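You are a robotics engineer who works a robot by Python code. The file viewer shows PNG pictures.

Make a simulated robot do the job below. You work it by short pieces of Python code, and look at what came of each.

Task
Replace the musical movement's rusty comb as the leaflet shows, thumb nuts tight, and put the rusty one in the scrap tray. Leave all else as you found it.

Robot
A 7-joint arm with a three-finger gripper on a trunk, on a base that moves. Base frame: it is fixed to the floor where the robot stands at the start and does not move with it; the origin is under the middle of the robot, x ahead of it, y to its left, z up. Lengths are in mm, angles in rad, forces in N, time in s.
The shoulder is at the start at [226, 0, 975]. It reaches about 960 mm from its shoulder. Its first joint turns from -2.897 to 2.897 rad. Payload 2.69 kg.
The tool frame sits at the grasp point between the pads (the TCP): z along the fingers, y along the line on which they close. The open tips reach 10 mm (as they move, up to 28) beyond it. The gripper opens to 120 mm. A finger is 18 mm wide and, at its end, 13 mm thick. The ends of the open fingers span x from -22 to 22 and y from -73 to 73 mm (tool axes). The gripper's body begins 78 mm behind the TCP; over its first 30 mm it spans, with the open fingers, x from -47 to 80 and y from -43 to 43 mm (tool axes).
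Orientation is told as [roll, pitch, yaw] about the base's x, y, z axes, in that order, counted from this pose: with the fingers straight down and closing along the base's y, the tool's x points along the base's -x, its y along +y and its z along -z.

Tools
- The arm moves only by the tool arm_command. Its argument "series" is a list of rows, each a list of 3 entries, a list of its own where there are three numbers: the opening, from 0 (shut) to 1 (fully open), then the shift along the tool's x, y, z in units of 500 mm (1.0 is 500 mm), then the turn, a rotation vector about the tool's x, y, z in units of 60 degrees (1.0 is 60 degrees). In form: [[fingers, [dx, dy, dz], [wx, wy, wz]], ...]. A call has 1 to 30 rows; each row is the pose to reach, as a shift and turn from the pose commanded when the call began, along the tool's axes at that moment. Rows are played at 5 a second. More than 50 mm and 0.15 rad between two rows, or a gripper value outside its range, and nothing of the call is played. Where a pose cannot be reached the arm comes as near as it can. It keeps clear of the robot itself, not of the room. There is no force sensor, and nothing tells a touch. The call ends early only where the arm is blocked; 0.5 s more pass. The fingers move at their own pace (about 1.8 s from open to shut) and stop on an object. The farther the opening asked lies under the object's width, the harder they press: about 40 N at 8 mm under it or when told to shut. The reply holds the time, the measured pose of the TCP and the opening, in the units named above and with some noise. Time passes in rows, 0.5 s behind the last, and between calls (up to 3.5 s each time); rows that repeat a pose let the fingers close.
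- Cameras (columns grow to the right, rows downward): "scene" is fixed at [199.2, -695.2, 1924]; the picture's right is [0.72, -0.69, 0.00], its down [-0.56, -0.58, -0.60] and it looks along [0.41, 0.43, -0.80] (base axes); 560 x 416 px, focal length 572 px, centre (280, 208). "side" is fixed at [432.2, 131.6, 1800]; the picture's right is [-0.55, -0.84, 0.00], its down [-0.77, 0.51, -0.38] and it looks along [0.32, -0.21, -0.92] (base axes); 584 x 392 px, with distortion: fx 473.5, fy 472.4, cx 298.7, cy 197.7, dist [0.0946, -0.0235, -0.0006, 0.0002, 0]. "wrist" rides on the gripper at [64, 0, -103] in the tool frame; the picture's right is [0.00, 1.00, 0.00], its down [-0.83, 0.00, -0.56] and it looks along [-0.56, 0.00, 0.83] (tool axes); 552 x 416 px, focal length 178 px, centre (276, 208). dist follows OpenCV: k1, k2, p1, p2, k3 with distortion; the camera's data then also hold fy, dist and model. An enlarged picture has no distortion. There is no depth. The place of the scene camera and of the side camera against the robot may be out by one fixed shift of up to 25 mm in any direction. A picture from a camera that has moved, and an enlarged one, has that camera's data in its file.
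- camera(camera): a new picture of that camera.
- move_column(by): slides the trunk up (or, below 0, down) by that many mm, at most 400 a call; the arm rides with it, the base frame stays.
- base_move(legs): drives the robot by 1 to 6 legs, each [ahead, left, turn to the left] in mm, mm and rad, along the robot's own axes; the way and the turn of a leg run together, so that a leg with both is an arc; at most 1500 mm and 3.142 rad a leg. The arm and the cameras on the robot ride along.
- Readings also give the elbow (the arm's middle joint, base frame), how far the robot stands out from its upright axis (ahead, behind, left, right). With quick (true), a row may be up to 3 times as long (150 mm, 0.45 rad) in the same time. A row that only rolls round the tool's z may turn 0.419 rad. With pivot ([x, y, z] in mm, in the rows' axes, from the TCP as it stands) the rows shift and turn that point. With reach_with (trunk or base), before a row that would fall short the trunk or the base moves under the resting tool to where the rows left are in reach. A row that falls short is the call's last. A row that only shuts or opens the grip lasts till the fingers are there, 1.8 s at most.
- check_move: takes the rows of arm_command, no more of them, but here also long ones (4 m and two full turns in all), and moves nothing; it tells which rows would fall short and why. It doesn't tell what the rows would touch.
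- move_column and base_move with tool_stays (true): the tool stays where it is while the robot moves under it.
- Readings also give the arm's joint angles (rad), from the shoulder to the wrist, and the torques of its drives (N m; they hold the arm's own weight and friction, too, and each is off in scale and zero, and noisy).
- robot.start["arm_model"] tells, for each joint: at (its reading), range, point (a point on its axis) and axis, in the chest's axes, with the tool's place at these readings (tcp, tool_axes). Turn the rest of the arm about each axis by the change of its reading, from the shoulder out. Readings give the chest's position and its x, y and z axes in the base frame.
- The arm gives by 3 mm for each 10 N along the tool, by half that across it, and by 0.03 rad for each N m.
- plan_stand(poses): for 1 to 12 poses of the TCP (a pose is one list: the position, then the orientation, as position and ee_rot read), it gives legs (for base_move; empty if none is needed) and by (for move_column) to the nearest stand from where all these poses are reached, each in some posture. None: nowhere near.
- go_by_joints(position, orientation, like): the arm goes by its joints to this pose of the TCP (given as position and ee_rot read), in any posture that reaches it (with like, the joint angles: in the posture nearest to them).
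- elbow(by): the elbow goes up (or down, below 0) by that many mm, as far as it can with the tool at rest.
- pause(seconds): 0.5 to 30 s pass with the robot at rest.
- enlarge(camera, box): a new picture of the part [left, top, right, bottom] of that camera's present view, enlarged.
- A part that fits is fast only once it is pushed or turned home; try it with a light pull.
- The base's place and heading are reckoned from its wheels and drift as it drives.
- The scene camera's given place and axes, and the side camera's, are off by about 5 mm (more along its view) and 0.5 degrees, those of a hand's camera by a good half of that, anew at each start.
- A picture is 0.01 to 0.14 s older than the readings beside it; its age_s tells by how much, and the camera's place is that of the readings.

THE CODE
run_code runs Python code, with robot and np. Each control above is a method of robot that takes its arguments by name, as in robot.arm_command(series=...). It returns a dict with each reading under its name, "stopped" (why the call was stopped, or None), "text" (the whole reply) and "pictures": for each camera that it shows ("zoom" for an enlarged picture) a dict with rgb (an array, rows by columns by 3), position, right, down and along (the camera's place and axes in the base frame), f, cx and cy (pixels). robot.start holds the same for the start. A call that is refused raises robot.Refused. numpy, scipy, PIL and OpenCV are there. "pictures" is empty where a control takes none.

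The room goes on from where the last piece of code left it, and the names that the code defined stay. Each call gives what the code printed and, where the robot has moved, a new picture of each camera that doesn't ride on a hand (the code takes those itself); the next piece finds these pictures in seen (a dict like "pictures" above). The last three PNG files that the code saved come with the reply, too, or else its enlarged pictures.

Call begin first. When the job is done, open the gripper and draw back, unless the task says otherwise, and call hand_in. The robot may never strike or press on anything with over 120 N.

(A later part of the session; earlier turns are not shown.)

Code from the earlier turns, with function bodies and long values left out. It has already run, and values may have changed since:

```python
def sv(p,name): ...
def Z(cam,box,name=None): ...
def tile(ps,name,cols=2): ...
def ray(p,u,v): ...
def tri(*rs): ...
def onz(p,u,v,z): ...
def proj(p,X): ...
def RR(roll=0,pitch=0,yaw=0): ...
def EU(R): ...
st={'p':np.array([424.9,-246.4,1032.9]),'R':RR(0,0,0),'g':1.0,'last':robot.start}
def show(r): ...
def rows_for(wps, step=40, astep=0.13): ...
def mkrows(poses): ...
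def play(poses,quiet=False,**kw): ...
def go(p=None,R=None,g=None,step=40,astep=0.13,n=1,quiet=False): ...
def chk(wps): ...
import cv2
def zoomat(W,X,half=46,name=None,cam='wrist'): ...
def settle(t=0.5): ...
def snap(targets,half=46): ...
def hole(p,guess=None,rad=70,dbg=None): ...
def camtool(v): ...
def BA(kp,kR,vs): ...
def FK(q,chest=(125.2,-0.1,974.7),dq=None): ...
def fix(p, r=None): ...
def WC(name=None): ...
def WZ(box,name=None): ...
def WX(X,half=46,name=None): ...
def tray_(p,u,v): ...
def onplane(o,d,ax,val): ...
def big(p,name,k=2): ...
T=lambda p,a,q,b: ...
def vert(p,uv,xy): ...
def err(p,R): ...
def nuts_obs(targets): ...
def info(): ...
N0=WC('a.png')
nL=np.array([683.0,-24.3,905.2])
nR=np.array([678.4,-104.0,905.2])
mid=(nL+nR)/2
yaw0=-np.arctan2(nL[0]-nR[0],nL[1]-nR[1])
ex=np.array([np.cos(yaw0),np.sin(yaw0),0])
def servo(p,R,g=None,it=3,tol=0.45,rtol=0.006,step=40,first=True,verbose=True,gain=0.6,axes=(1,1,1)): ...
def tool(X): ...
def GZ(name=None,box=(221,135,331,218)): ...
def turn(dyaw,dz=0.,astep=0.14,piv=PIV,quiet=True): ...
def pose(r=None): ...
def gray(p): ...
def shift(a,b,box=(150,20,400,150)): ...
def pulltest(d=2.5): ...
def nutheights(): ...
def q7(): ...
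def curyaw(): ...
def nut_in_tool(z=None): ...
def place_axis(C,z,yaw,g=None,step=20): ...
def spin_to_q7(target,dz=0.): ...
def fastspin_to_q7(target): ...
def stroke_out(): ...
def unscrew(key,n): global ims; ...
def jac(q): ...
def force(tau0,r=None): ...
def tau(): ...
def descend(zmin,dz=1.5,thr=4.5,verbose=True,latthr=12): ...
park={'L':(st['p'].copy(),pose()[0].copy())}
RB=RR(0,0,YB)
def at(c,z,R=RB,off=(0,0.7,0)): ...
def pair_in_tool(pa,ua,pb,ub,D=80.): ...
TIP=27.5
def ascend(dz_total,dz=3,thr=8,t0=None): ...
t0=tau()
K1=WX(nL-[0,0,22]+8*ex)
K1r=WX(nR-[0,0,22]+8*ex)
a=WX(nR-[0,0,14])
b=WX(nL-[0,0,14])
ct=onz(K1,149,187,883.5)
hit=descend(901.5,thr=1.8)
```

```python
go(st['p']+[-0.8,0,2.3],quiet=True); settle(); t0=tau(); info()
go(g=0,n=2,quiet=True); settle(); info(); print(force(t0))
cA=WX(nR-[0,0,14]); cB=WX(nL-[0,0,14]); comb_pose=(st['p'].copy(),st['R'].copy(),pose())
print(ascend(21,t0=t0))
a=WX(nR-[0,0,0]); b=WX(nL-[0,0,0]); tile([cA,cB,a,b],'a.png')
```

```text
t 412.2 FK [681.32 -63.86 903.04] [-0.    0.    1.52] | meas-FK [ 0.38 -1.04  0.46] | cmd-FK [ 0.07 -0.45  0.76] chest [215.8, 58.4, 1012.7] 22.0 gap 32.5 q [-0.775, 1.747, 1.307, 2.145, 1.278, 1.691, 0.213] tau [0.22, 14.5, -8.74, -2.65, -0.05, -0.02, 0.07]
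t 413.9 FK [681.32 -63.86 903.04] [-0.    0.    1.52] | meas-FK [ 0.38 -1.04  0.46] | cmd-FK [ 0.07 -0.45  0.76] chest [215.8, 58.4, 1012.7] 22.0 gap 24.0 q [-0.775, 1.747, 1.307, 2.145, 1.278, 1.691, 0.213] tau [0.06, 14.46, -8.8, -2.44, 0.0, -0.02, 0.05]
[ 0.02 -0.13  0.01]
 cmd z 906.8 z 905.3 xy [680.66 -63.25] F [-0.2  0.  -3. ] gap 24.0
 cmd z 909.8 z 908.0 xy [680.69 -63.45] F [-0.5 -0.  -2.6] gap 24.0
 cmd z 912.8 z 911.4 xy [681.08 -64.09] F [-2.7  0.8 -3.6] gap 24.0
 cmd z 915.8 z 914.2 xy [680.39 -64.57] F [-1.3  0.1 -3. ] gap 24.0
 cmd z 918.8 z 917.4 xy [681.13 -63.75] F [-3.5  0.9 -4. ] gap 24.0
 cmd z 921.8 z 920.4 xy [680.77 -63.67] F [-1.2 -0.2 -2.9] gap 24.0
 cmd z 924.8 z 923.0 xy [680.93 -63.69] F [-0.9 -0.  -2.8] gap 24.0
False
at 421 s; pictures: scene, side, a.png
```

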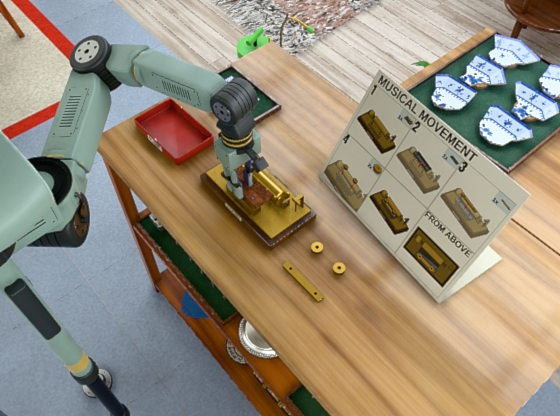

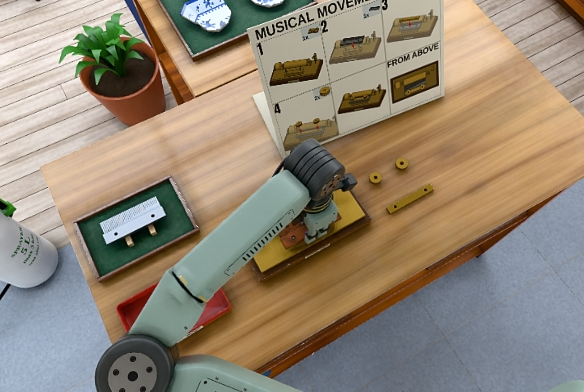

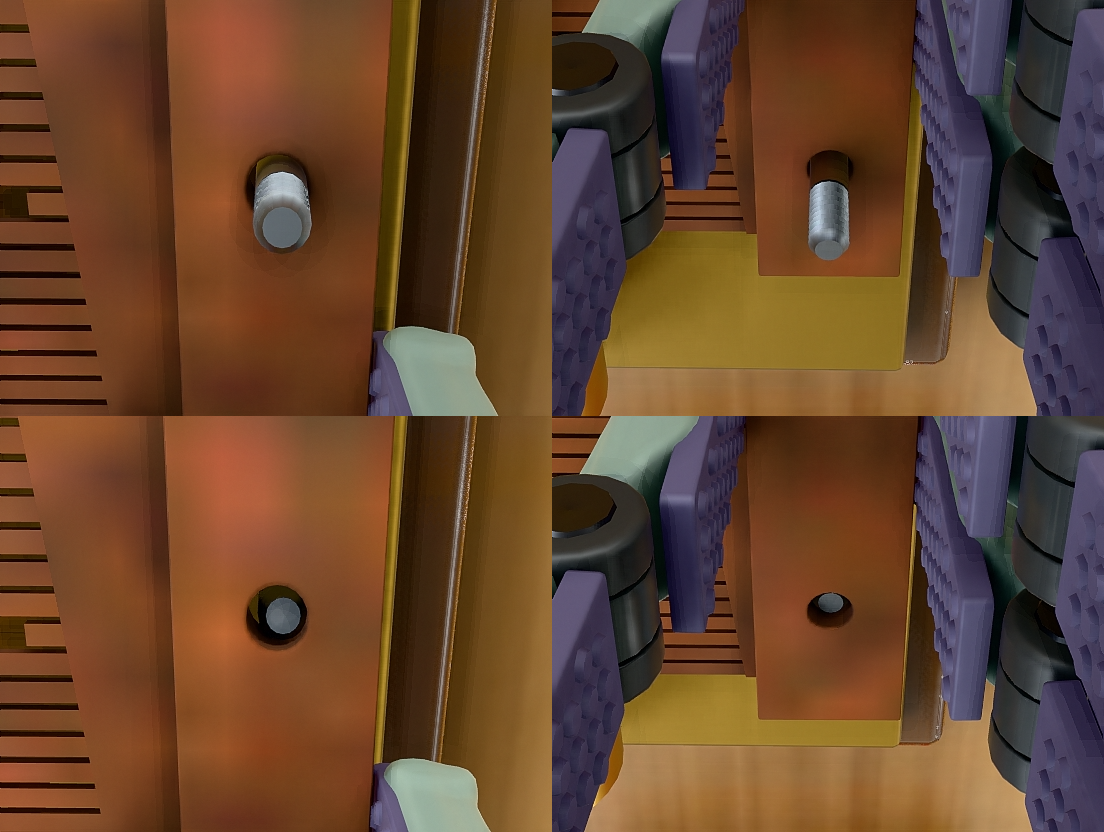

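```python
print(pair_in_tool(a,(277,199),b,(278,194)))
print(ascend(12,t0=t0)); go(st['p']+[0,0,45],step=15,quiet=True)
for uv in [(319,96),(423,93),(309,221),(385,222)]: print(onz(N0,*uv,850))
go([710,225,975],RB,quiet=True); settle(); W=WC('a.png'); info()
```

```text
(array([40.76,  0.5 , 20.83]), array([-39.24,   0.79,  20.83]))
 cmd z 927.8 z 926.6 xy [680.59 -63.66] F [-0.9  0.  -2.6] gap 24.0
 cmd z 930.8 z 928.8 xy [681.1  -64.02] F [-3.   0.6 -3.5] gap 24.0
 cmd z 933.8 z 932.0 xy [680.93 -64.42] F [-0.1 -0.  -2.8] gap 24.0
 cmd z 936.8 z 934.5 xy [680.89 -64.35] F [-0.3 -0.1 -3. ] gap 24.0
False
[769.86 141.31 850.  ]
[653.46 144.68 850.  ]
[772.23 322.47 850.  ]
[642.9  330.36 850.  ]
t 428.8 FK [709.84 224.53 974.62] [ 0.   -0.    1.52] | meas-FK [ 0.56 -0.83 -0.32] | cmd-FK [0.16 0.47 0.38] chest [216.1, 60.1, 1012.1] 22.0 gap 24.0 q [-1.412, 1.85, 1.23, 1.918, 1.185, 1.782, 1.028] tau [-0.29, 15.88, -10.31, -3.25, -0.02, -0.11, 0.03]
at 429 s; pictures: scene, side, a.png
```

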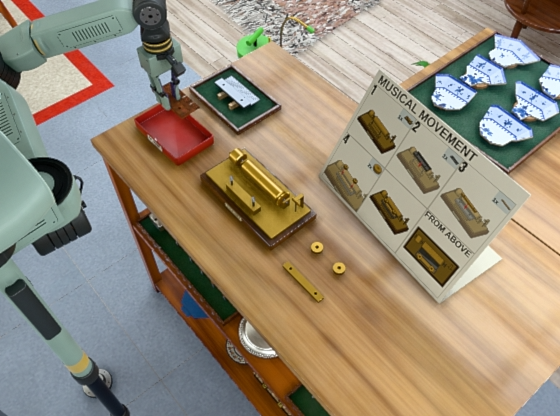

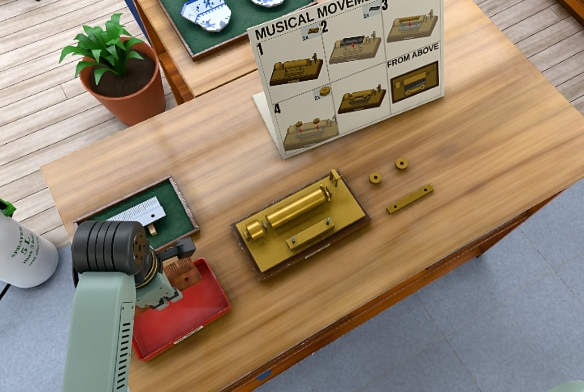

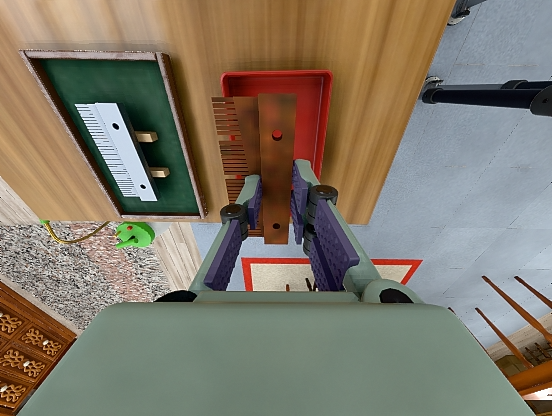

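```python
c1=T(W,(222,73),N0,(319,96)); c2=T(W,(332,71),N0,(423,93)); print(c1,c2)
zr=(c1[0][2]+c2[0][2])/2; c3=onz(N0,309,221,zr); print(c3)
ctr=(c2[0]+c3)/2; print(ctr)
go([ctr[0]-15,ctr[1],920],quiet=True); go([ctr[0]-15,ctr[1],890],step=15,quiet=True); settle(); W=WC('a.png')
```

```text
(array([767.11, 141.32, 836.29]), [0.5651611873875901, 0.5651611873876645]) (array([647.5 , 144.88, 841.31]), [0.29229750185788067, 0.2922975018577291])
[770.22 331.38 838.8 ]
[708.86 238.13 840.06]
at 431 s; pictures: scene, side, a.png
```

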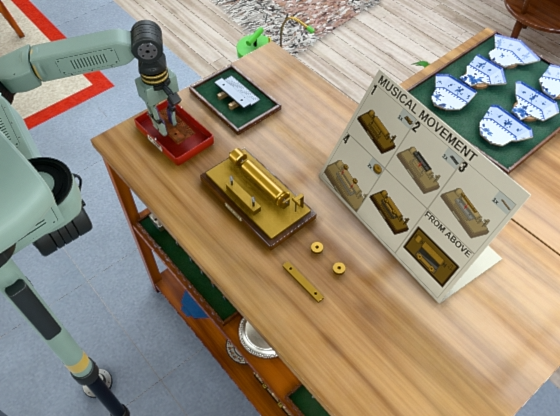

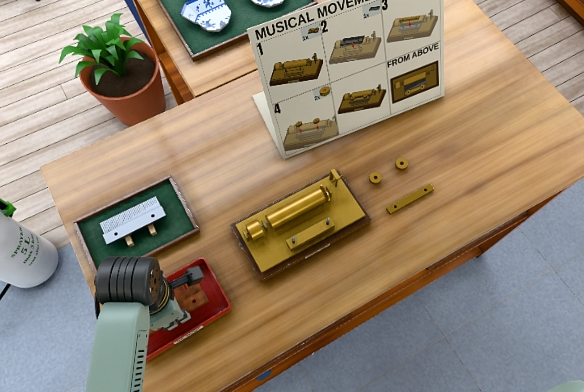

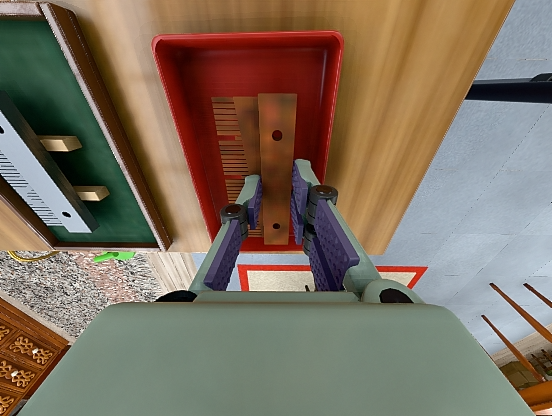

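```python
print(onz(W,276,252,848),onz(W,250,33,848))
settle(); t0=tau(); go([ctr[0]-15,ctr[1]-3,864],step=5,quiet=True); settle(); print(force(t0))
print(descend(845,thr=3.5))
go(st['p']+[0,0,0.8],quiet=True); go(g=34/120,n=2,quiet=True); go(st['p']+[0,0,20],step=8,quiet=True); go(st['p']+[0,0,90],quiet=True); settle(); W=WC('a.png')
```

```text
[696.68 334.83 848.  ] [704.15 143.69 848.  ]
[ 0.31  0.15 -0.36]
 cmd z 862.5 z 862.7 lag 0.4 xy [693.97 234.43] F [0.  0.1 0.1]
 cmd z 861.0 z 861.2 lag 0.4 xy [693.92 234.5 ] F [0.  0.1 0.1]
 cmd z 859.5 z 859.4 lag 0.1 xy [693.79 234.79] F [0.1 0.2 0. ]
 cmd z 858.0 z 857.7 lag -0.1 xy [694.   235.23] F [ 0.1  0.2 -0.1]
 cmd z 856.5 z 856.3 lag -0.0 xy [694.06 235.69] F [ 0.1  0.1 -0.3]
 cmd z 855.0 z 855.4 lag 0.6 xy [693.9 234.4] F [0.1 0.1 1.5]
 cmd z 853.5 z 855.2 lag 1.9 xy [694.33 235.62] F [-1.3 -1.   5.4]
True
at 445 s; pictures: scene, side, a.png
```

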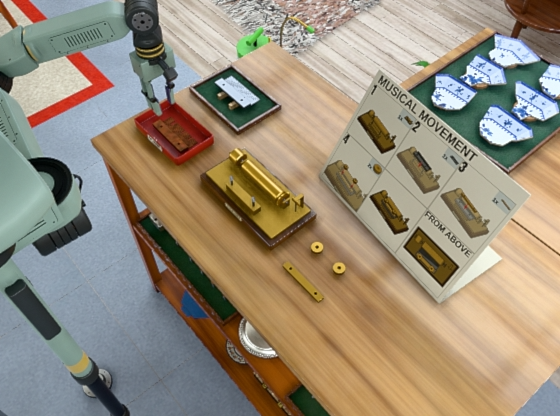

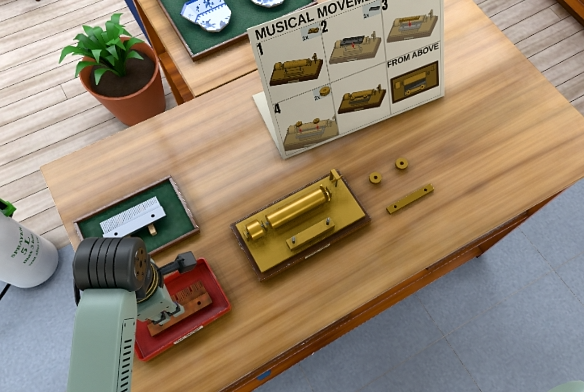

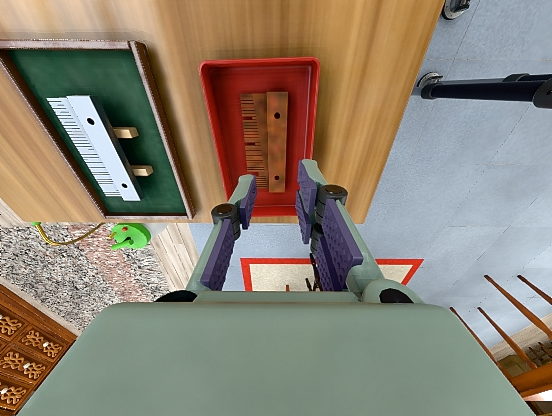

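```python
h1=T(W,(91,121.5),N0,(215.5,143)); h2=T(W,(124.5,185.5),N0,(225,195.5)); print(h1,h2)
h1=h1[0];h2=h2[0]; hm=(h1+h2)/2
chk([(at(hm,965),RB),(at(hm,870),RB)])
go(at(hm,965),RB,g=34/120,quiet=True); go(at(hm,925),step=20,quiet=True); settle(); info()
a=WX(h1); b=WX(h2); c=WZ([166,70,366,260]); tile([a,b,c],'a.png')
```

```text
(array([899.68, 186.43, 854.71]), [0.9079822198755204, 0.907982219875549]) (array([904.75, 265.5 , 853.64]), [1.4378147554895577, 1.4378147554895322])
every row is in reach
t 447.4 FK [902.15 225.14 923.86] [ 0.   -0.    1.51] | meas-FK [-0.25 -0.54  0.44] | cmd-FK [0.76 0.78 1.14] chest [216.0, 60.1, 1012.2] 22.0 gap 33.6 q [-0.911, 1.796, 1.478, 1.239, 1.386, 1.731, 1.279] tau [0.22, 22.65, -9.02, -1.75, -0.07, 0.04, 0.07]
at 447 s; pictures: scene, side, a.png
```

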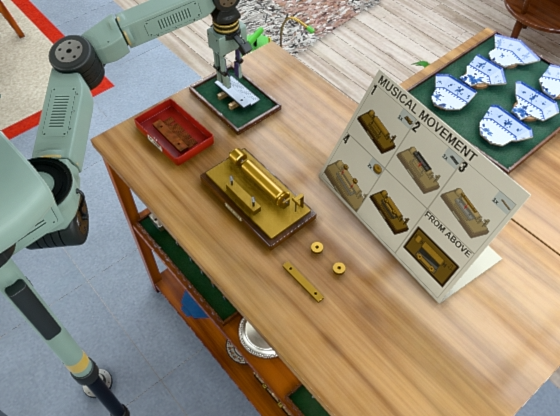

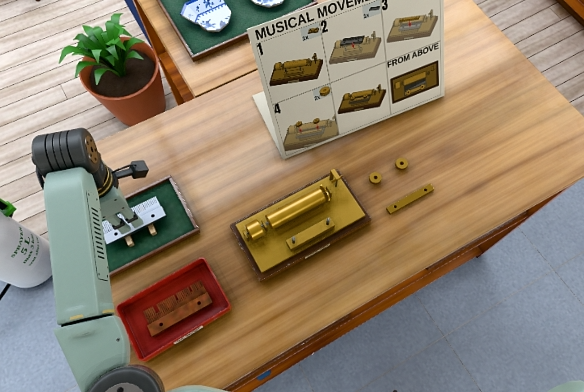

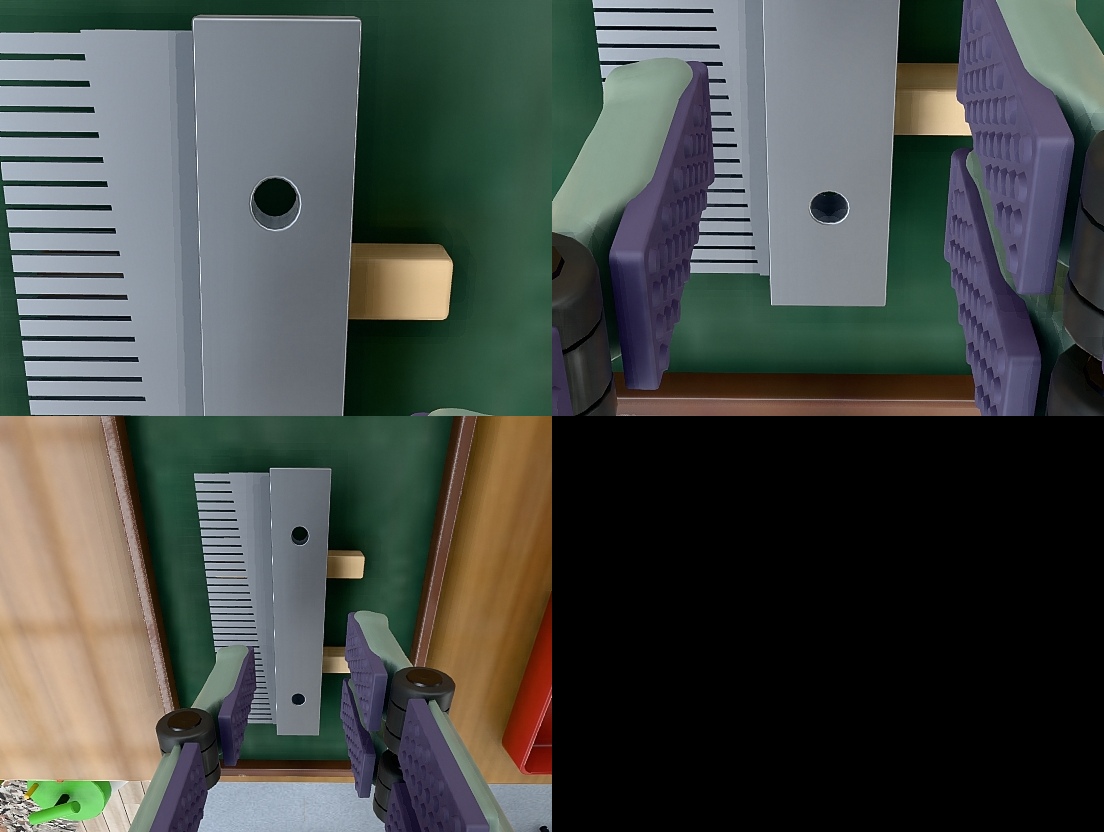

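```python
ha,hb=pair_in_tool(a,(275.5,203.5),b,(277.5,207.7)); print(ha,hb); P,R=pose(); h1=P+R@ha; h2=P+R@hb; hm=(h1+h2)/2; print(h1,h2)
yn=-np.arctan2(h2[0]-h1[0],h2[1]-h1[1]); RN=RR(0,0,yn+np.pi/2); print(yn,yaw0)
servo(at(hm,hm[2]+TIP+8,RN),RN,step=10); info()
a=WX(h1); b=WX(h2); tile([a,b],'a.png'); print(proj(a,h1),proj(b,h2))
```

```text
[39.43 -0.   71.1 ] [-40.57   0.22  71.1 ]
[899.64 185.83 852.74] [904.34 265.69 852.79]
-0.05882160818361649 -0.05765247634476796
  e [0.74 0.25 0.43] w [-0.9 -1.9  2.5]
  e [-0.83 -0.9   0.48] w [-1.5 -0.4  0.5]
  e [-0.43  1.35 -0.8 ] w [-0.1  0.5  3. ]
  e [-0.43  1.35 -0.8 ] w [-0.1  0.5  3. ]
t 451.7 FK [903.12 224.38 889.06] [-0.   -0.    1.51] | meas-FK [ 0.08 -1.58 -0.06] | cmd-FK [-0.74  1.77 -0.73] chest [216.0, 60.1, 1012.2] 22.0 gap 33.6 q [-0.922, 1.752, 1.508, 1.276, 1.415, 1.682, 1.264] tau [0.12, 22.37, -9.17, -1.34, -0.04, 0.01, 0.07]
[276.33 208.03] [276.12 207.62]
at 452 s; pictures: scene, side, a.png
```

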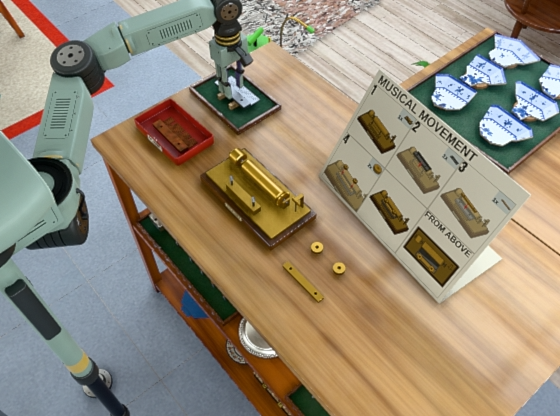

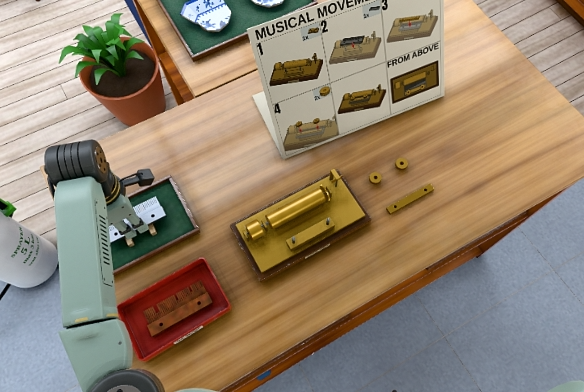

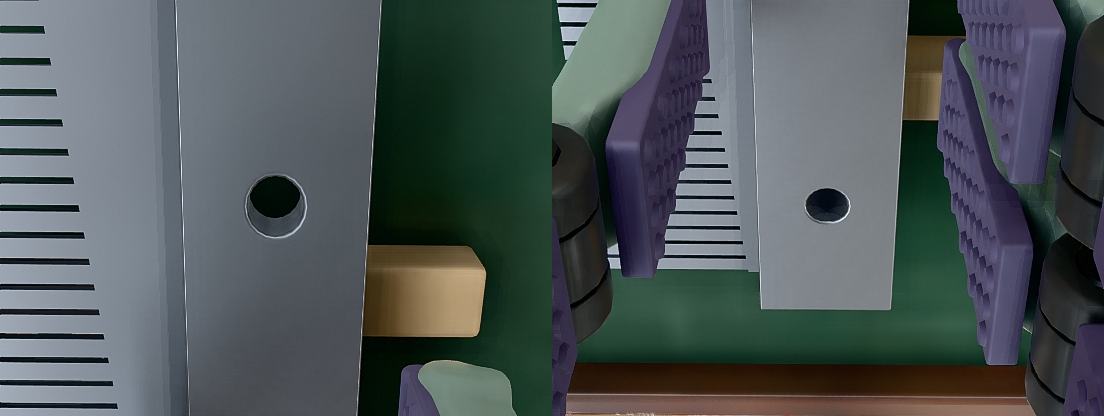

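```python
def ring(p,guess,rpx,dbg=None):
    # fit an ellipse to the strongest edge round a guess (rim of a hole)
    g=cv2.GaussianBlur(gray(p),(0,0),0.8); best=None
    return g
ha,hb=pair_in_tool(a,(275.7,205.8),b,(276,205.7)); print(ha,hb)
dz=ha[2]-22.5
go(st['p']+[0,0,-dz+3],step=4,quiet=True); hit=descend(st['p'][2]-3,dz=1.0,thr=1.5); print(hit)
a=WX(h1); b=WX(h2); tile([a,b],'a.png'); info()
```

```text
[38.91  1.03 36.52] [-41.09   1.32  36.52]
 cmd z 876.3 z 876.6 lag -0.9 xy [902.42 225.29] F [ 0.2 -0.1 -0.1]
 cmd z 875.3 z 875.8 lag -0.7 xy [903.77 225.73] F [ 0.1 -0.   0.2]
 cmd z 874.3 z 874.5 lag -1.0 xy [902.77 226.42] F [ 0.1 -0.  -0.3]
False
t 456.1 FK [902.77 226.42 874.52] [ 0.   -0.    1.51] | meas-FK [ 1.43 -1.32  0.18] | cmd-FK [-0.39 -0.28 -0.22] chest [216.0, 60.1, 1012.2] 22.0 gap 33.6 q [-0.927, 1.733, 1.522, 1.285, 1.428, 1.665, 1.264] tau [0.19, 22.39, -9.29, -1.27, -0.04, 0.02, 0.07]
at 456 s; pictures: scene, side, a.png
```

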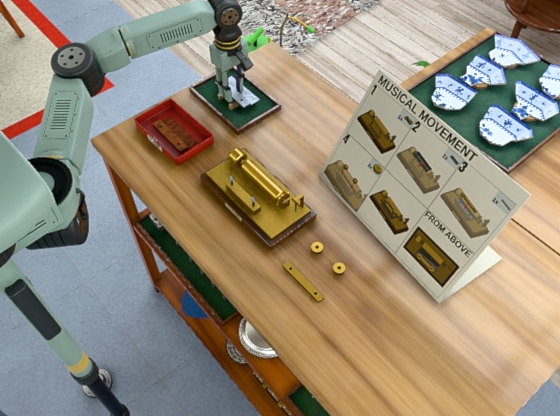

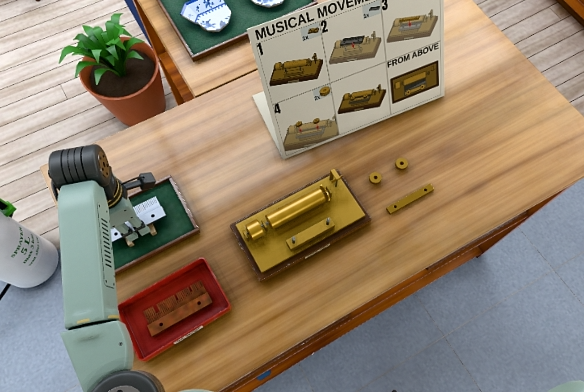

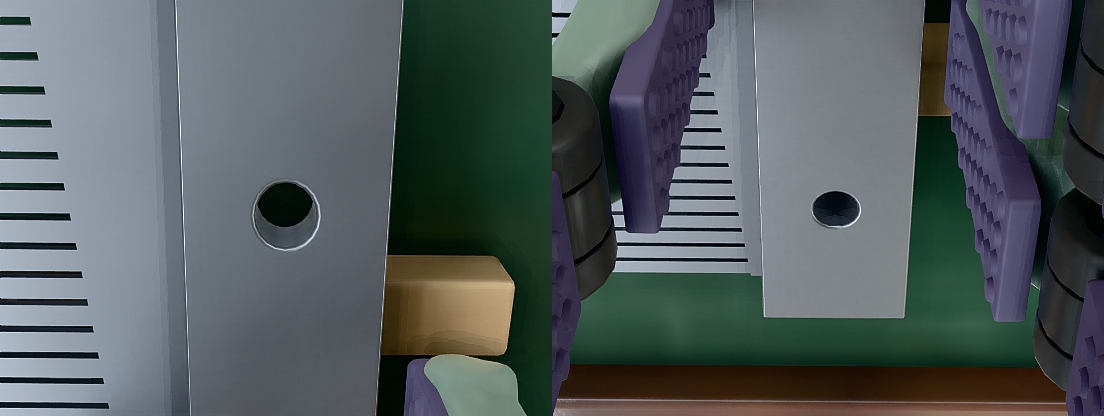

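```python
ha,hb=pair_in_tool(a,(286,214),b,(284,209)); print(ha,hb)
m=(ha+hb)/2; d=pose()[1]@np.array([m[0]-0,m[1]-0.7,m[2]-21.0]); print(d)
go(st['p']+d*[0.8,0.5,1],quiet=True); settle(); t0=tau(); info()
go(g=0,n=2,quiet=True); settle(); print(force(t0)); info()
print(ascend(9,t0=t0)); go(st['p']+[0,0,40],step=10,quiet=True); settle()
P,R=pose(); HA=WX(P+R@np.array([40,0.7,21])); HB=WX(P+R@np.array([-40,0.7,21])); W=WC(); tile([HA,HB,W],'a.png')
```

```text
[40.14  1.53 22.32] [-39.86   1.72  22.32]
[-0.93 -0.08 -1.32]
t 457.0 FK [901.99 226.03 873.81] [ 0.   -0.    1.51] | meas-FK [ 1.21  0.07 -0.21] | cmd-FK [-0.36  0.08 -0.82] chest [216.0, 60.1, 1012.2] 22.0 gap 33.6 q [-0.93, 1.733, 1.522, 1.292, 1.429, 1.663, 1.26] tau [0.19, 22.27, -9.25, -1.39, -0.06, 0.02, 0.08]
[ 0.32 -0.03 -0.06]
t 458.7 FK [902.09 225.63 873.78] [ 0.   -0.    1.51] | meas-FK [ 1.21  0.47 -0.18] | cmd-FK [-0.46  0.48 -0.8 ] chest [216.0, 60.1, 1012.2] 22.0 gap 24.3 q [-0.93, 1.733, 1.522, 1.293, 1.429, 1.662, 1.26] tau [0.09, 22.34, -9.16, -1.21, -0.06, 0.07, 0.05]
 cmd z 876.0 z 875.4 xy [901.69 225.62] F [-0.  -0.1 -3.7] gap 24.3
 cmd z 879.0 z 878.2 xy [901.44 226.62] F [-0.2 -0.1 -3.2] gap 24.3
 cmd z 882.0 z 883.8 xy [901.14 226.52] F [-0.1 -0.1 -2.9] gap 24.3
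False
at 464 s; pictures: scene, side, a.png
```

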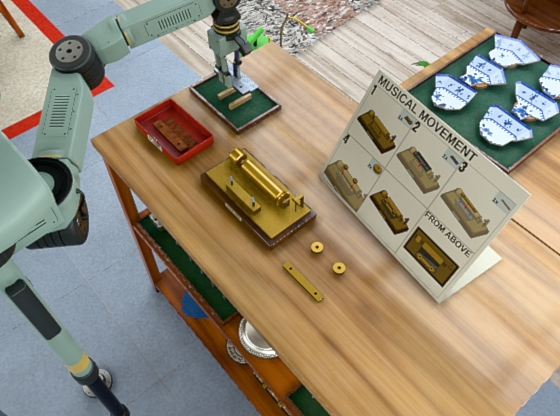

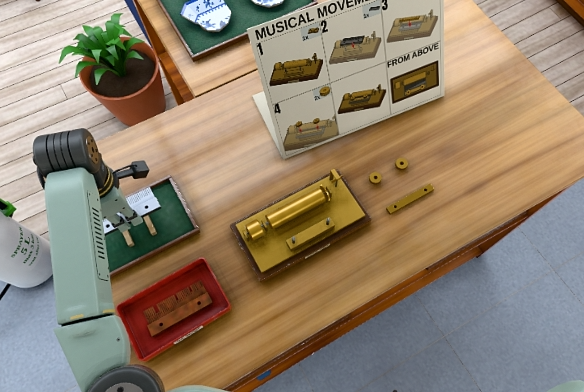

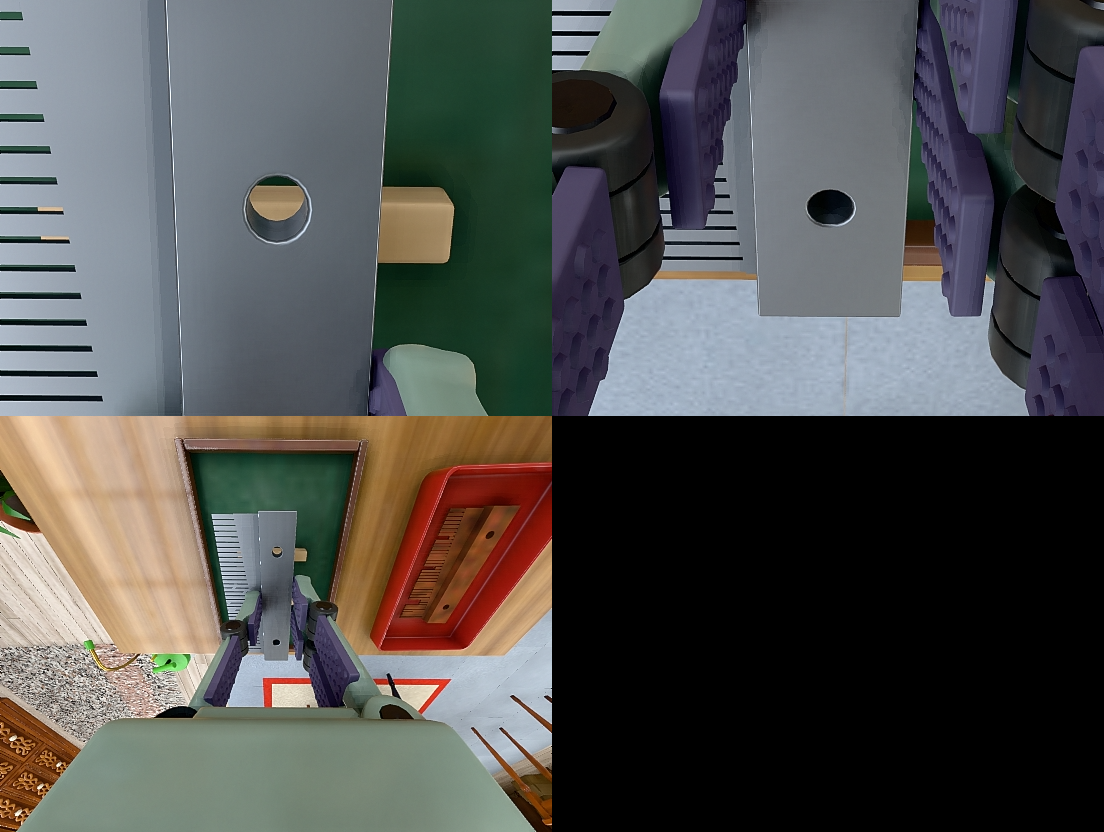

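```python
ha,hb=pair_in_tool(HA,(278,209),HB,(279,208)); print(ha,hb)
sR=np.array([677.89,-103.87,900.6]); sL=np.array([682.65,-24.01,900.6])
def fit_pose(ha,hb,zt):
    yw=np.arctan2(*(sR-sL)[[1,0]])-np.arctan2((RR()@(ha-hb))[1],(RR()@(ha-hb))[0])
    yw=(yw+np.pi)%(2*np.pi)-np.pi; R=RR(0,0,yw); p=(sR+sL)/2-R@((ha+hb)/2); p[2]=zt
    return p,R
pT,RT=fit_pose(ha,hb,900.6+ha[2]+10.5+4); print(pT,EU(RT))
go(st['p']+[0,0,55],quiet=True); go([pT[0],pT[1],980],RT,step=30,quiet=True); go(pT+[0,0,10],step=12,quiet=True)
servo(pT,RT,step=5,it=4,tol=0.4,rtol=0.004); info()
P,R=pose(); a=WX(P+R@ha); b=WX(P+R@hb)
def mark(p,pts,k=2,crop=None):
    im=cv2.resize(np.asarray(p['rgb']).astype(np.uint8),None,fx=k,fy=k,interpolation=cv2.INTER_CUBIC)
    for X,col in pts:
        u,v=proj(p,X)*k; cv2.drawMarker(im,(int(round(u)),int(round(v))),col,cv2.MARKER_CROSS,12,1)
    if crop: im=im[crop[1]*k:crop[3]*k,crop[0]*k:crop[2]*k]
    return im
tile([mark(a,[(sR,(255,0,0)),(P+R@ha,(0,255,0))],4,(206,138,346,278)),mark(b,[(sL,(255,0,0)),(P+R@hb,(0,255,0))],4,(206,138,346,278))],'a.png'); WC('b.png')
```

```text
[39.89  0.62 21.39] [-40.11   0.95  21.39]
[681.04 -64.1  936.49] [0.   0.   1.51]
  e [ 0.49 -0.11 -0.41] w [-3.4 -1.8 -3.1]
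  e [ 0.22 -0.5  -0.74] w [-2.1 -0.4 -4.4]
  e [-0.12 -0.27 -0.3 ] w [2.5 1.2 2.3]
t 471.5 FK [681.16 -63.83 936.79] [-0.   0.   1.5] | meas-FK [ 0.14 -1.87 -0.19] | cmd-FK [ 0.31 -0.63 -0.98] chest [215.2, 60.7, 1013.0] 22.0 gap 24.3 q [-0.812, 1.915, 1.304, 2.107, 1.141, 1.609, 0.286] tau [0.09, 14.57, -9.58, -4.13, -0.02, -0.04, 0.06]
at 472 s; pictures: scene, side, a.png, b.png
```

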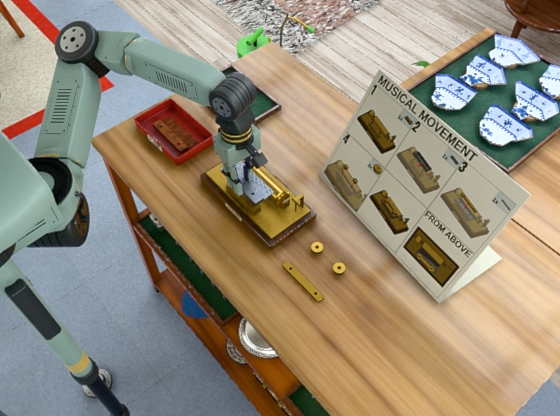

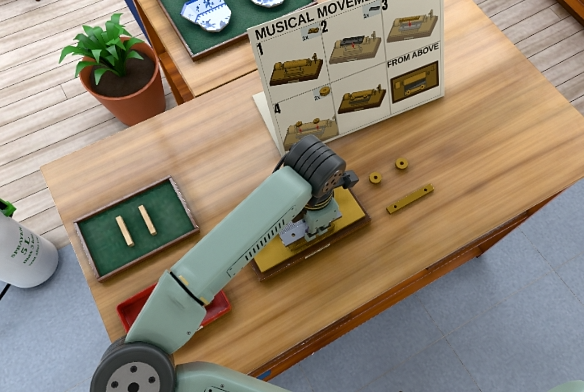

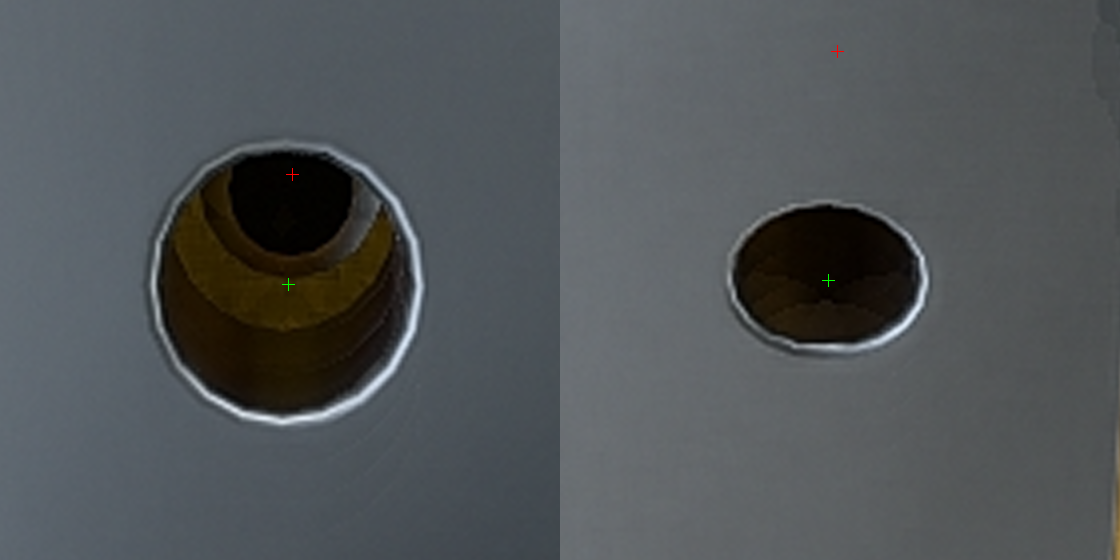

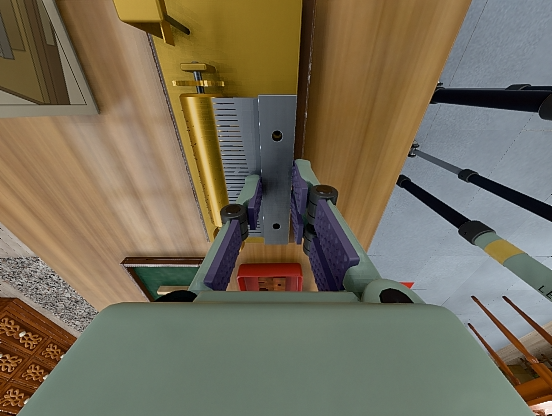

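```python
hit=descend(922,dz=1.5,thr=4); print(hit)
P,R=pose(); a=WX(P+R@ha); b=WX(P+R@hb); tile([a,b],'a.png')
```

```text
cmd z 934.3 z 935.5 lag -0.1 xy [681.47 -64.43] F [-0.  -0.1 -0.1]
 cmd z 932.8 z 933.0 lag -1.1 xy [680.86 -64.44] F [ 0.1 -0.1 -0.3]
 cmd z 931.3 z 932.8 lag 0.1 xy [681.2  -64.28] F [-0.5  0.2  0.4]
 cmd z 929.8 z 930.2 lag -0.9 xy [681.2  -64.06] F [-1.  -0.2 -0.1]
 cmd z 928.3 z 929.1 lag -0.5 xy [680.81 -64.09] F [-0.7  0.3  0.2]
 cmd z 926.8 z 927.3 lag -0.8 xy [680.97 -64.39] F [-0.4 -0.1  0. ]
 cmd z 925.3 z 925.5 lag -1.1 xy [681.05 -64.2 ] F [-0.4  0.3  0.2]
 cmd z 923.8 z 924.0 lag -1.1 xy [681.52 -64.19] F [-0.3  0.2 -0. ]
 cmd z 922.3 z 922.7 lag -0.9 xy [681.38 -64.23] F [-0.3  0.3  0.1]
 cmd z 922.0 z 922.0 lag -1.4 xy [680.18 -63.69] F [ 0.2 -0.  -0. ]
False
at 482 s; pictures: scene, side, a.png
```

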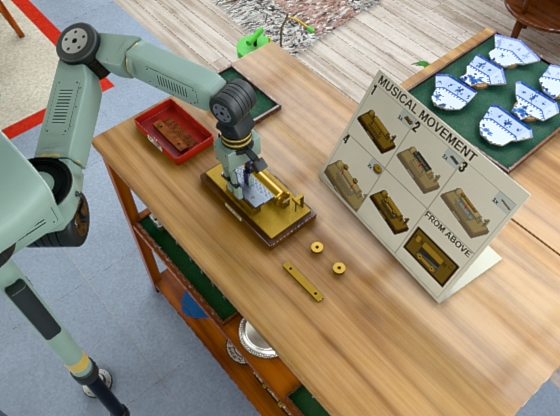

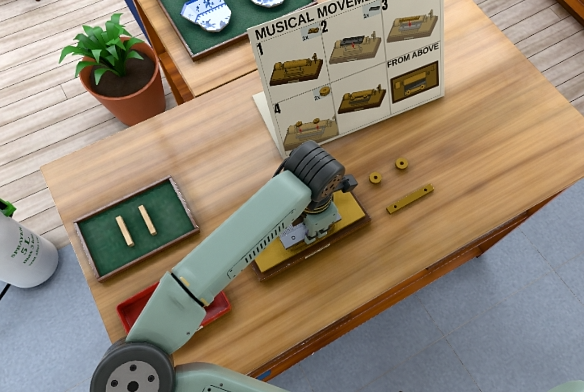

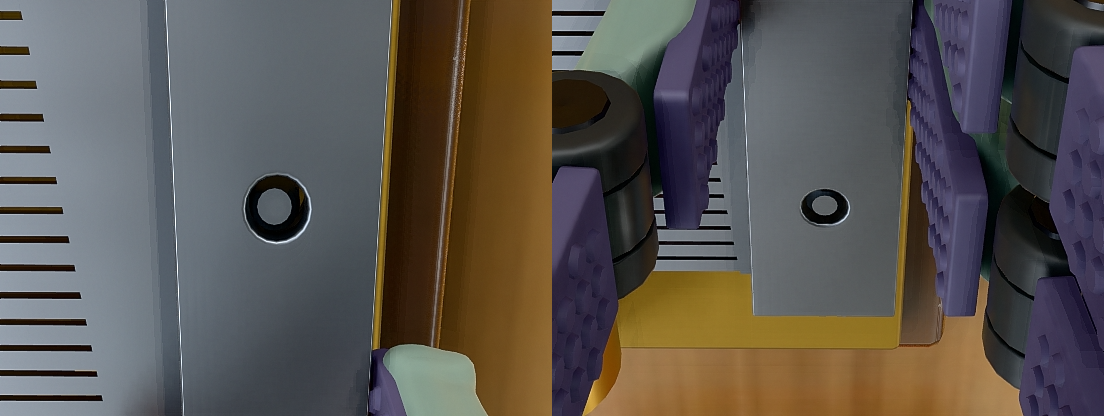

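```python
hit=descend(898,dz=1.5,thr=6); print(hit)
P,R=pose(); a=WX(P+R@ha); b=WX(P+R@hb); c=WZ([166,70,366,260]); tile([a,b,c],'a.png'); info()
```

```text
cmd z 920.5 z 920.8 lag 0.3 xy [680.39 -63.39] F [ 0.  -0.1 -0.1]
 cmd z 919.0 z 918.6 lag -0.3 xy [680.37 -64.31] F [ 0.1 -0.  -0.1]
 cmd z 917.5 z 917.9 lag 0.4 xy [680.67 -64.54] F [ 0.1  0.  -0.2]
 cmd z 916.0 z 917.3 lag 1.3 xy [680.81 -64.09] F [ 0.1 -0.   0. ]
 cmd z 914.5 z 915.2 lag 0.8 xy [680.71 -63.92] F [-0.2  0.   0. ]
 cmd z 913.0 z 913.7 lag 0.7 xy [680.74 -64.08] F [-0.4  0.2  0.1]
 cmd z 911.5 z 912.0 lag 0.5 xy [680.84 -63.86] F [-0.3 -0.   0.3]
 cmd z 910.0 z 909.9 lag -0.1 xy [681.07 -64.66] F [-0.4 -0.1  0.1]
 cmd z 908.5 z 909.0 lag 0.6 xy [681.11 -64.35] F [-2.2  1.6  0.4]
 cmd z 907.0 z 908.0 lag 1.0 xy [680.87 -64.25] F [-1.   0.6  0.2]
 cmd z 905.5 z 905.7 lag 0.2 xy [681.16 -64.35] F [-0.6  0.4  0. ]
 cmd z 904.0 z 904.4 lag 0.4 xy [680.85 -64.05] F [-2.3  1.9  0.7]
 cmd z 902.5 z 904.1 lag 1.6 xy [681.09 -64.78] F [-2.7  2.3  3.7]
 cmd z 901.0 z 904.3 lag 3.4 xy [681.3  -64.39] F [-0.6  0.7  5.2]
 cmd z 899.5 z 903.8 lag 4.3 xy [681.23 -64.02] F [-0.5  0.8  9.8]
True
t 496.9 FK [681.23 -64.02 903.8 ] [ 0.   -0.    1.51] | meas-FK [-0.03 -0.58  0.9 ] | cmd-FK [ 0.24 -0.44 -4.3 ] chest [215.8, 59.1, 1012.7] 22.0 gap 24.3 q [-0.805, 1.881, 1.374, 2.143, 1.204, 1.564, 0.267] tau [0.35, 12.81, -6.62, -2.53, 0.15, -0.24, 0.17]
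at 497 s; pictures: scene, side, a.png
```

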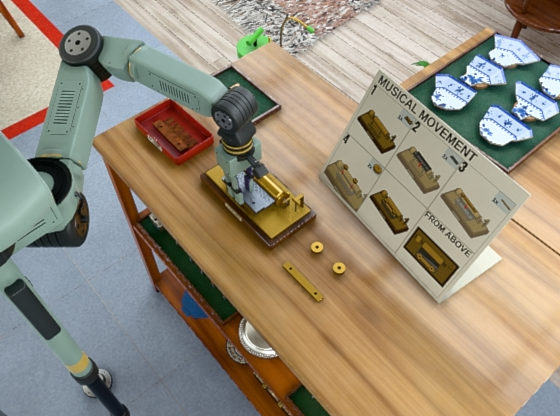

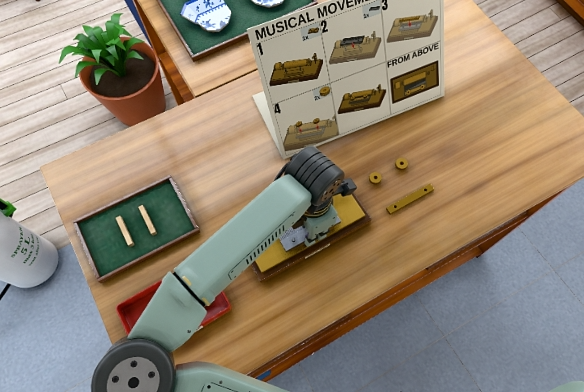

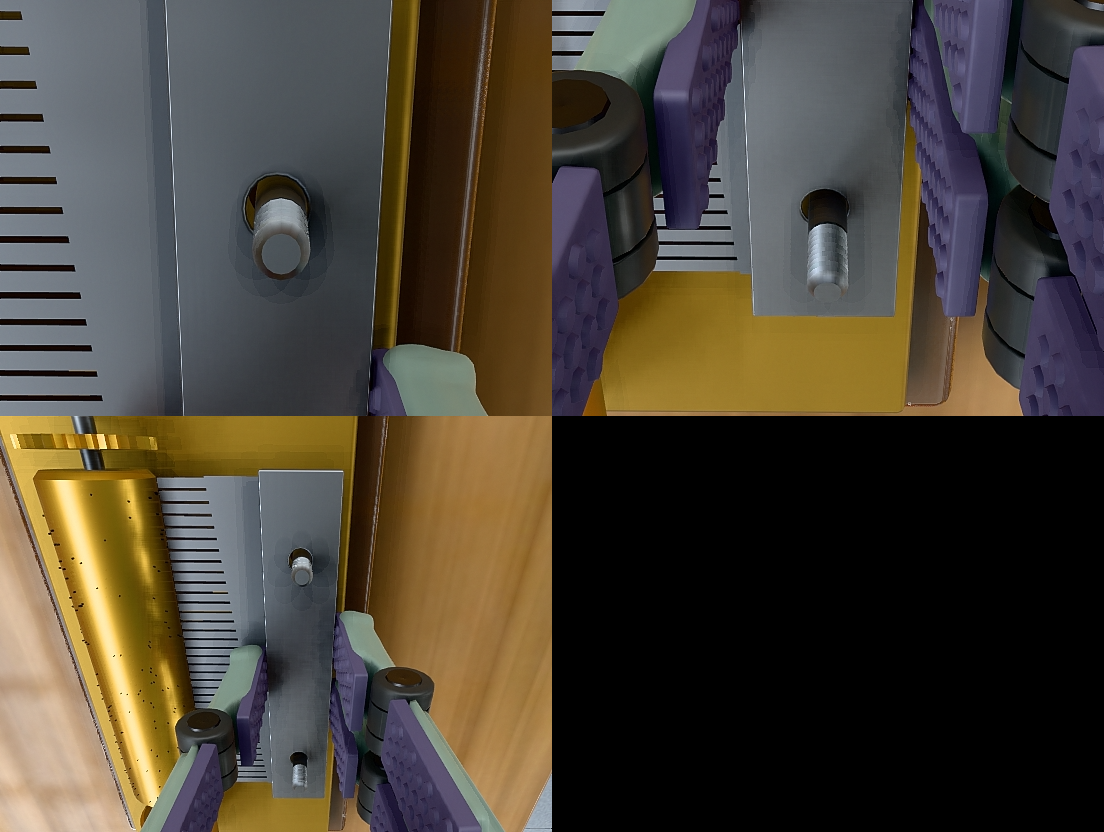

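```python
go(st['p']+[-0.7,0,4.3],quiet=True); settle(); info()
go(g=32/120,n=2,quiet=True); go(st['p']+[0,0,15],step=5,quiet=True); settle()
a=WX(nR-[0,0,14]); b=WX(nL-[0,0,14])
go(st['p']+[0,0,60],step=20,quiet=True)
pb=park['bar'][0]; go([pb[0],pb[1],978],RB,g=24/120,quiet=True); go([pb[0],pb[1],865],step=25,quiet=True); settle(); info()
bc=park['bar'][1]+RB@np.array([0,0.8,21.4])
c=WX(bc+RB@np.array([40,0,0])); d=WX(bc-RB@np.array([40,0,0])); tile([a,b,c,d],'a.png')
```

```text
t 498.0 FK [680.04 -63.51 903.08] [-0.   0.   1.5] | meas-FK [ 0.16 -1.29 -0.18] | cmd-FK [ 0.73 -0.96  0.72] chest [216.3, 59.0, 1012.5] 22.0 gap 24.3 q [-0.81, 1.881, 1.37, 2.149, 1.204, 1.562, 0.269] tau [0.08, 14.09, -9.44, -3.6, -0.02, -0.04, 0.05]
t 505.0 FK [ 638.17 -300.45  865.2 ] [-0.    0.    1.51] | meas-FK [-0.67 -1.05  0.  ] | cmd-FK [ 1.83  0.45 -0.2 ] chest [214.9, 59.4, 1014.2] 22.0 gap 23.6 q [-0.105, 1.841, 1.55, 1.848, 1.309, 1.513, -0.11] tau [0.08, 17.48, -9.78, -2.51, -0.05, -0.01, 0.06]
at 505 s; pictures: scene, side, a.png
```

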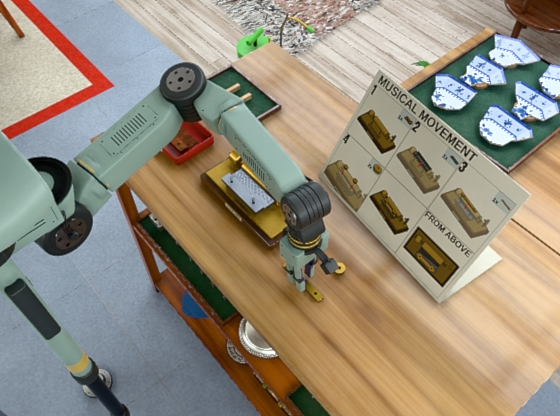

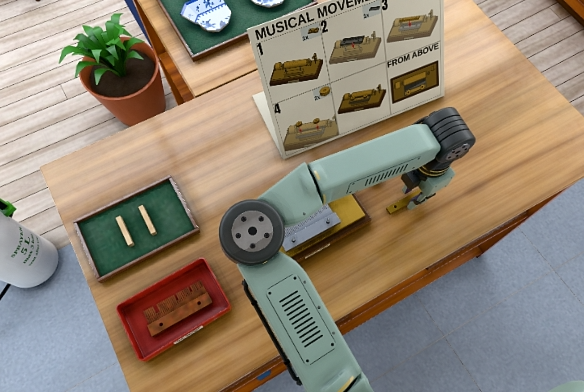

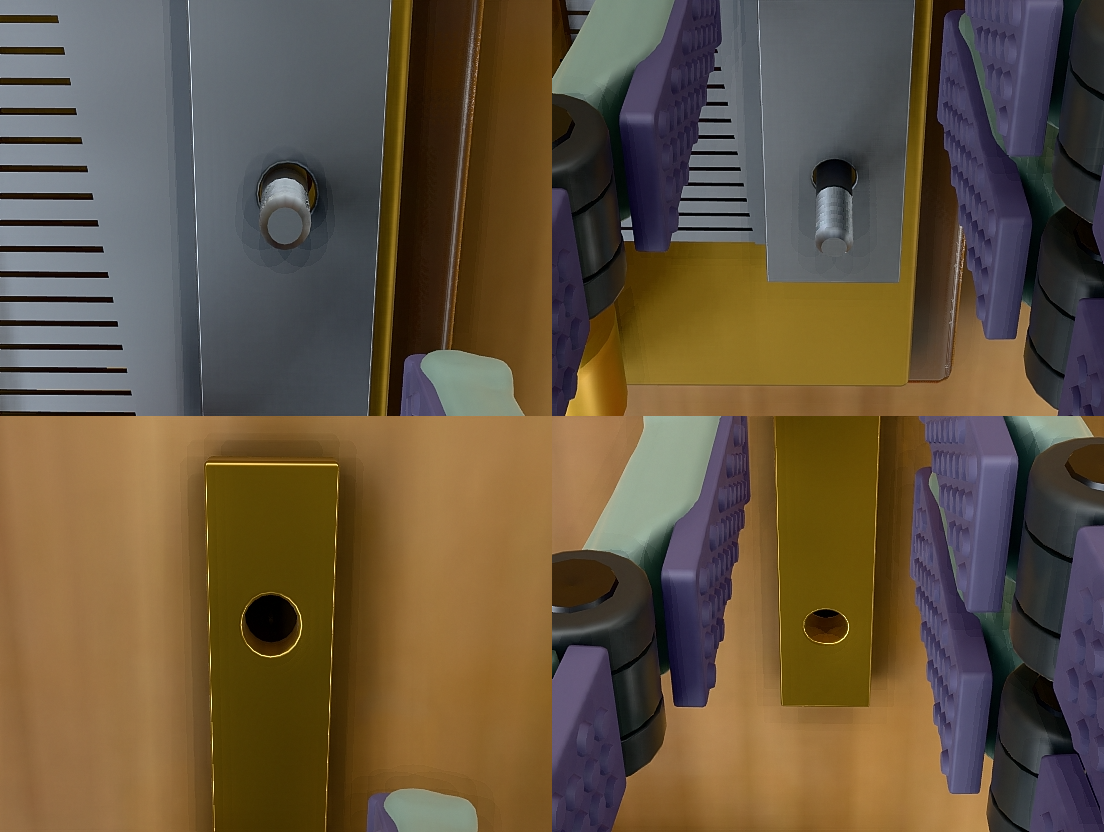

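```python
ba,bb=pair_in_tool(c,(271.5,208.5),d,(274,210)); print(ba,bb)
m=(ba+bb)/2; dd=pose()[1]@np.array([m[0],m[1]-0.7,0]); print(dd)
go(st['p']+dd*0.7+[0,0,-(m[2]-25)],step=5,quiet=True); hit=descend(843,dz=1.0,thr=1.5); print(hit)
go(st['p']+[0,0,1.6],quiet=True); settle(); t0=tau(); info()
go(g=0,n=2,quiet=True); settle(); print(force(t0))
print(ascend(6,t0=t0)); go(st['p']+[0,0,40],step=10,quiet=True); settle()
P,R=pose(); HA=WX(P+R@np.array([40,0.7,21])); HB=WX(P+R@np.array([-40,0.7,21])); tile([HA,HB],'a.png')
```

```text
[39.83 -0.28 37.42] [-40.17  -0.04  37.42]
[0.87 0.12 0.  ]
 cmd z 851.6 z 851.6 lag -0.2 xy [ 640.42 -299.74] F [ 0.2 -0.4 -0.7]
 cmd z 850.6 z 851.1 lag 0.3 xy [ 640.96 -299.58] F [ 0.2 -0.4 -0.6]
 cmd z 849.6 z 849.0 lag -0.8 xy [ 639.51 -298.88] F [ 0.2 -0.4 -0.6]
 cmd z 848.6 z 848.7 lag -0.1 xy [ 639.68 -299.27] F [ 0.2 -0.4 -0.6]
 cmd z 847.6 z 848.7 lag 0.9 xy [ 639.68 -299.27] F [ 0.3 -0.4 -0.7]
 cmd z 846.6 z 848.3 lag 1.5 xy [ 640.06 -299.48] F [ 0.3 -0.2  1.9]
True
t 513.0 FK [ 639.35 -299.3   848.25] [-0.    0.    1.51] | meas-FK [-0.35 -1.5  -0.15] | cmd-FK [ 1.26 -0.61 -0.07] chest [214.9, 59.4, 1014.2] 22.0 gap 23.6 q [-0.105, 1.822, 1.578, 1.857, 1.335, 1.492, -0.113] tau [0.04, 17.18, -9.63, -2.01, -0.01, -0.06, 0.06]
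[-0.16  0.16 -0.56]
 cmd z 851.2 z 851.4 xy [ 639.78 -299.33] F [-0.1  0.2 -1.2] gap 15.8
 cmd z 854.2 z 854.1 xy [ 639.79 -299.79] F [-0.2  0.2 -1.2] gap 15.8
False
at 518 s; pictures: scene, side, a.png
```

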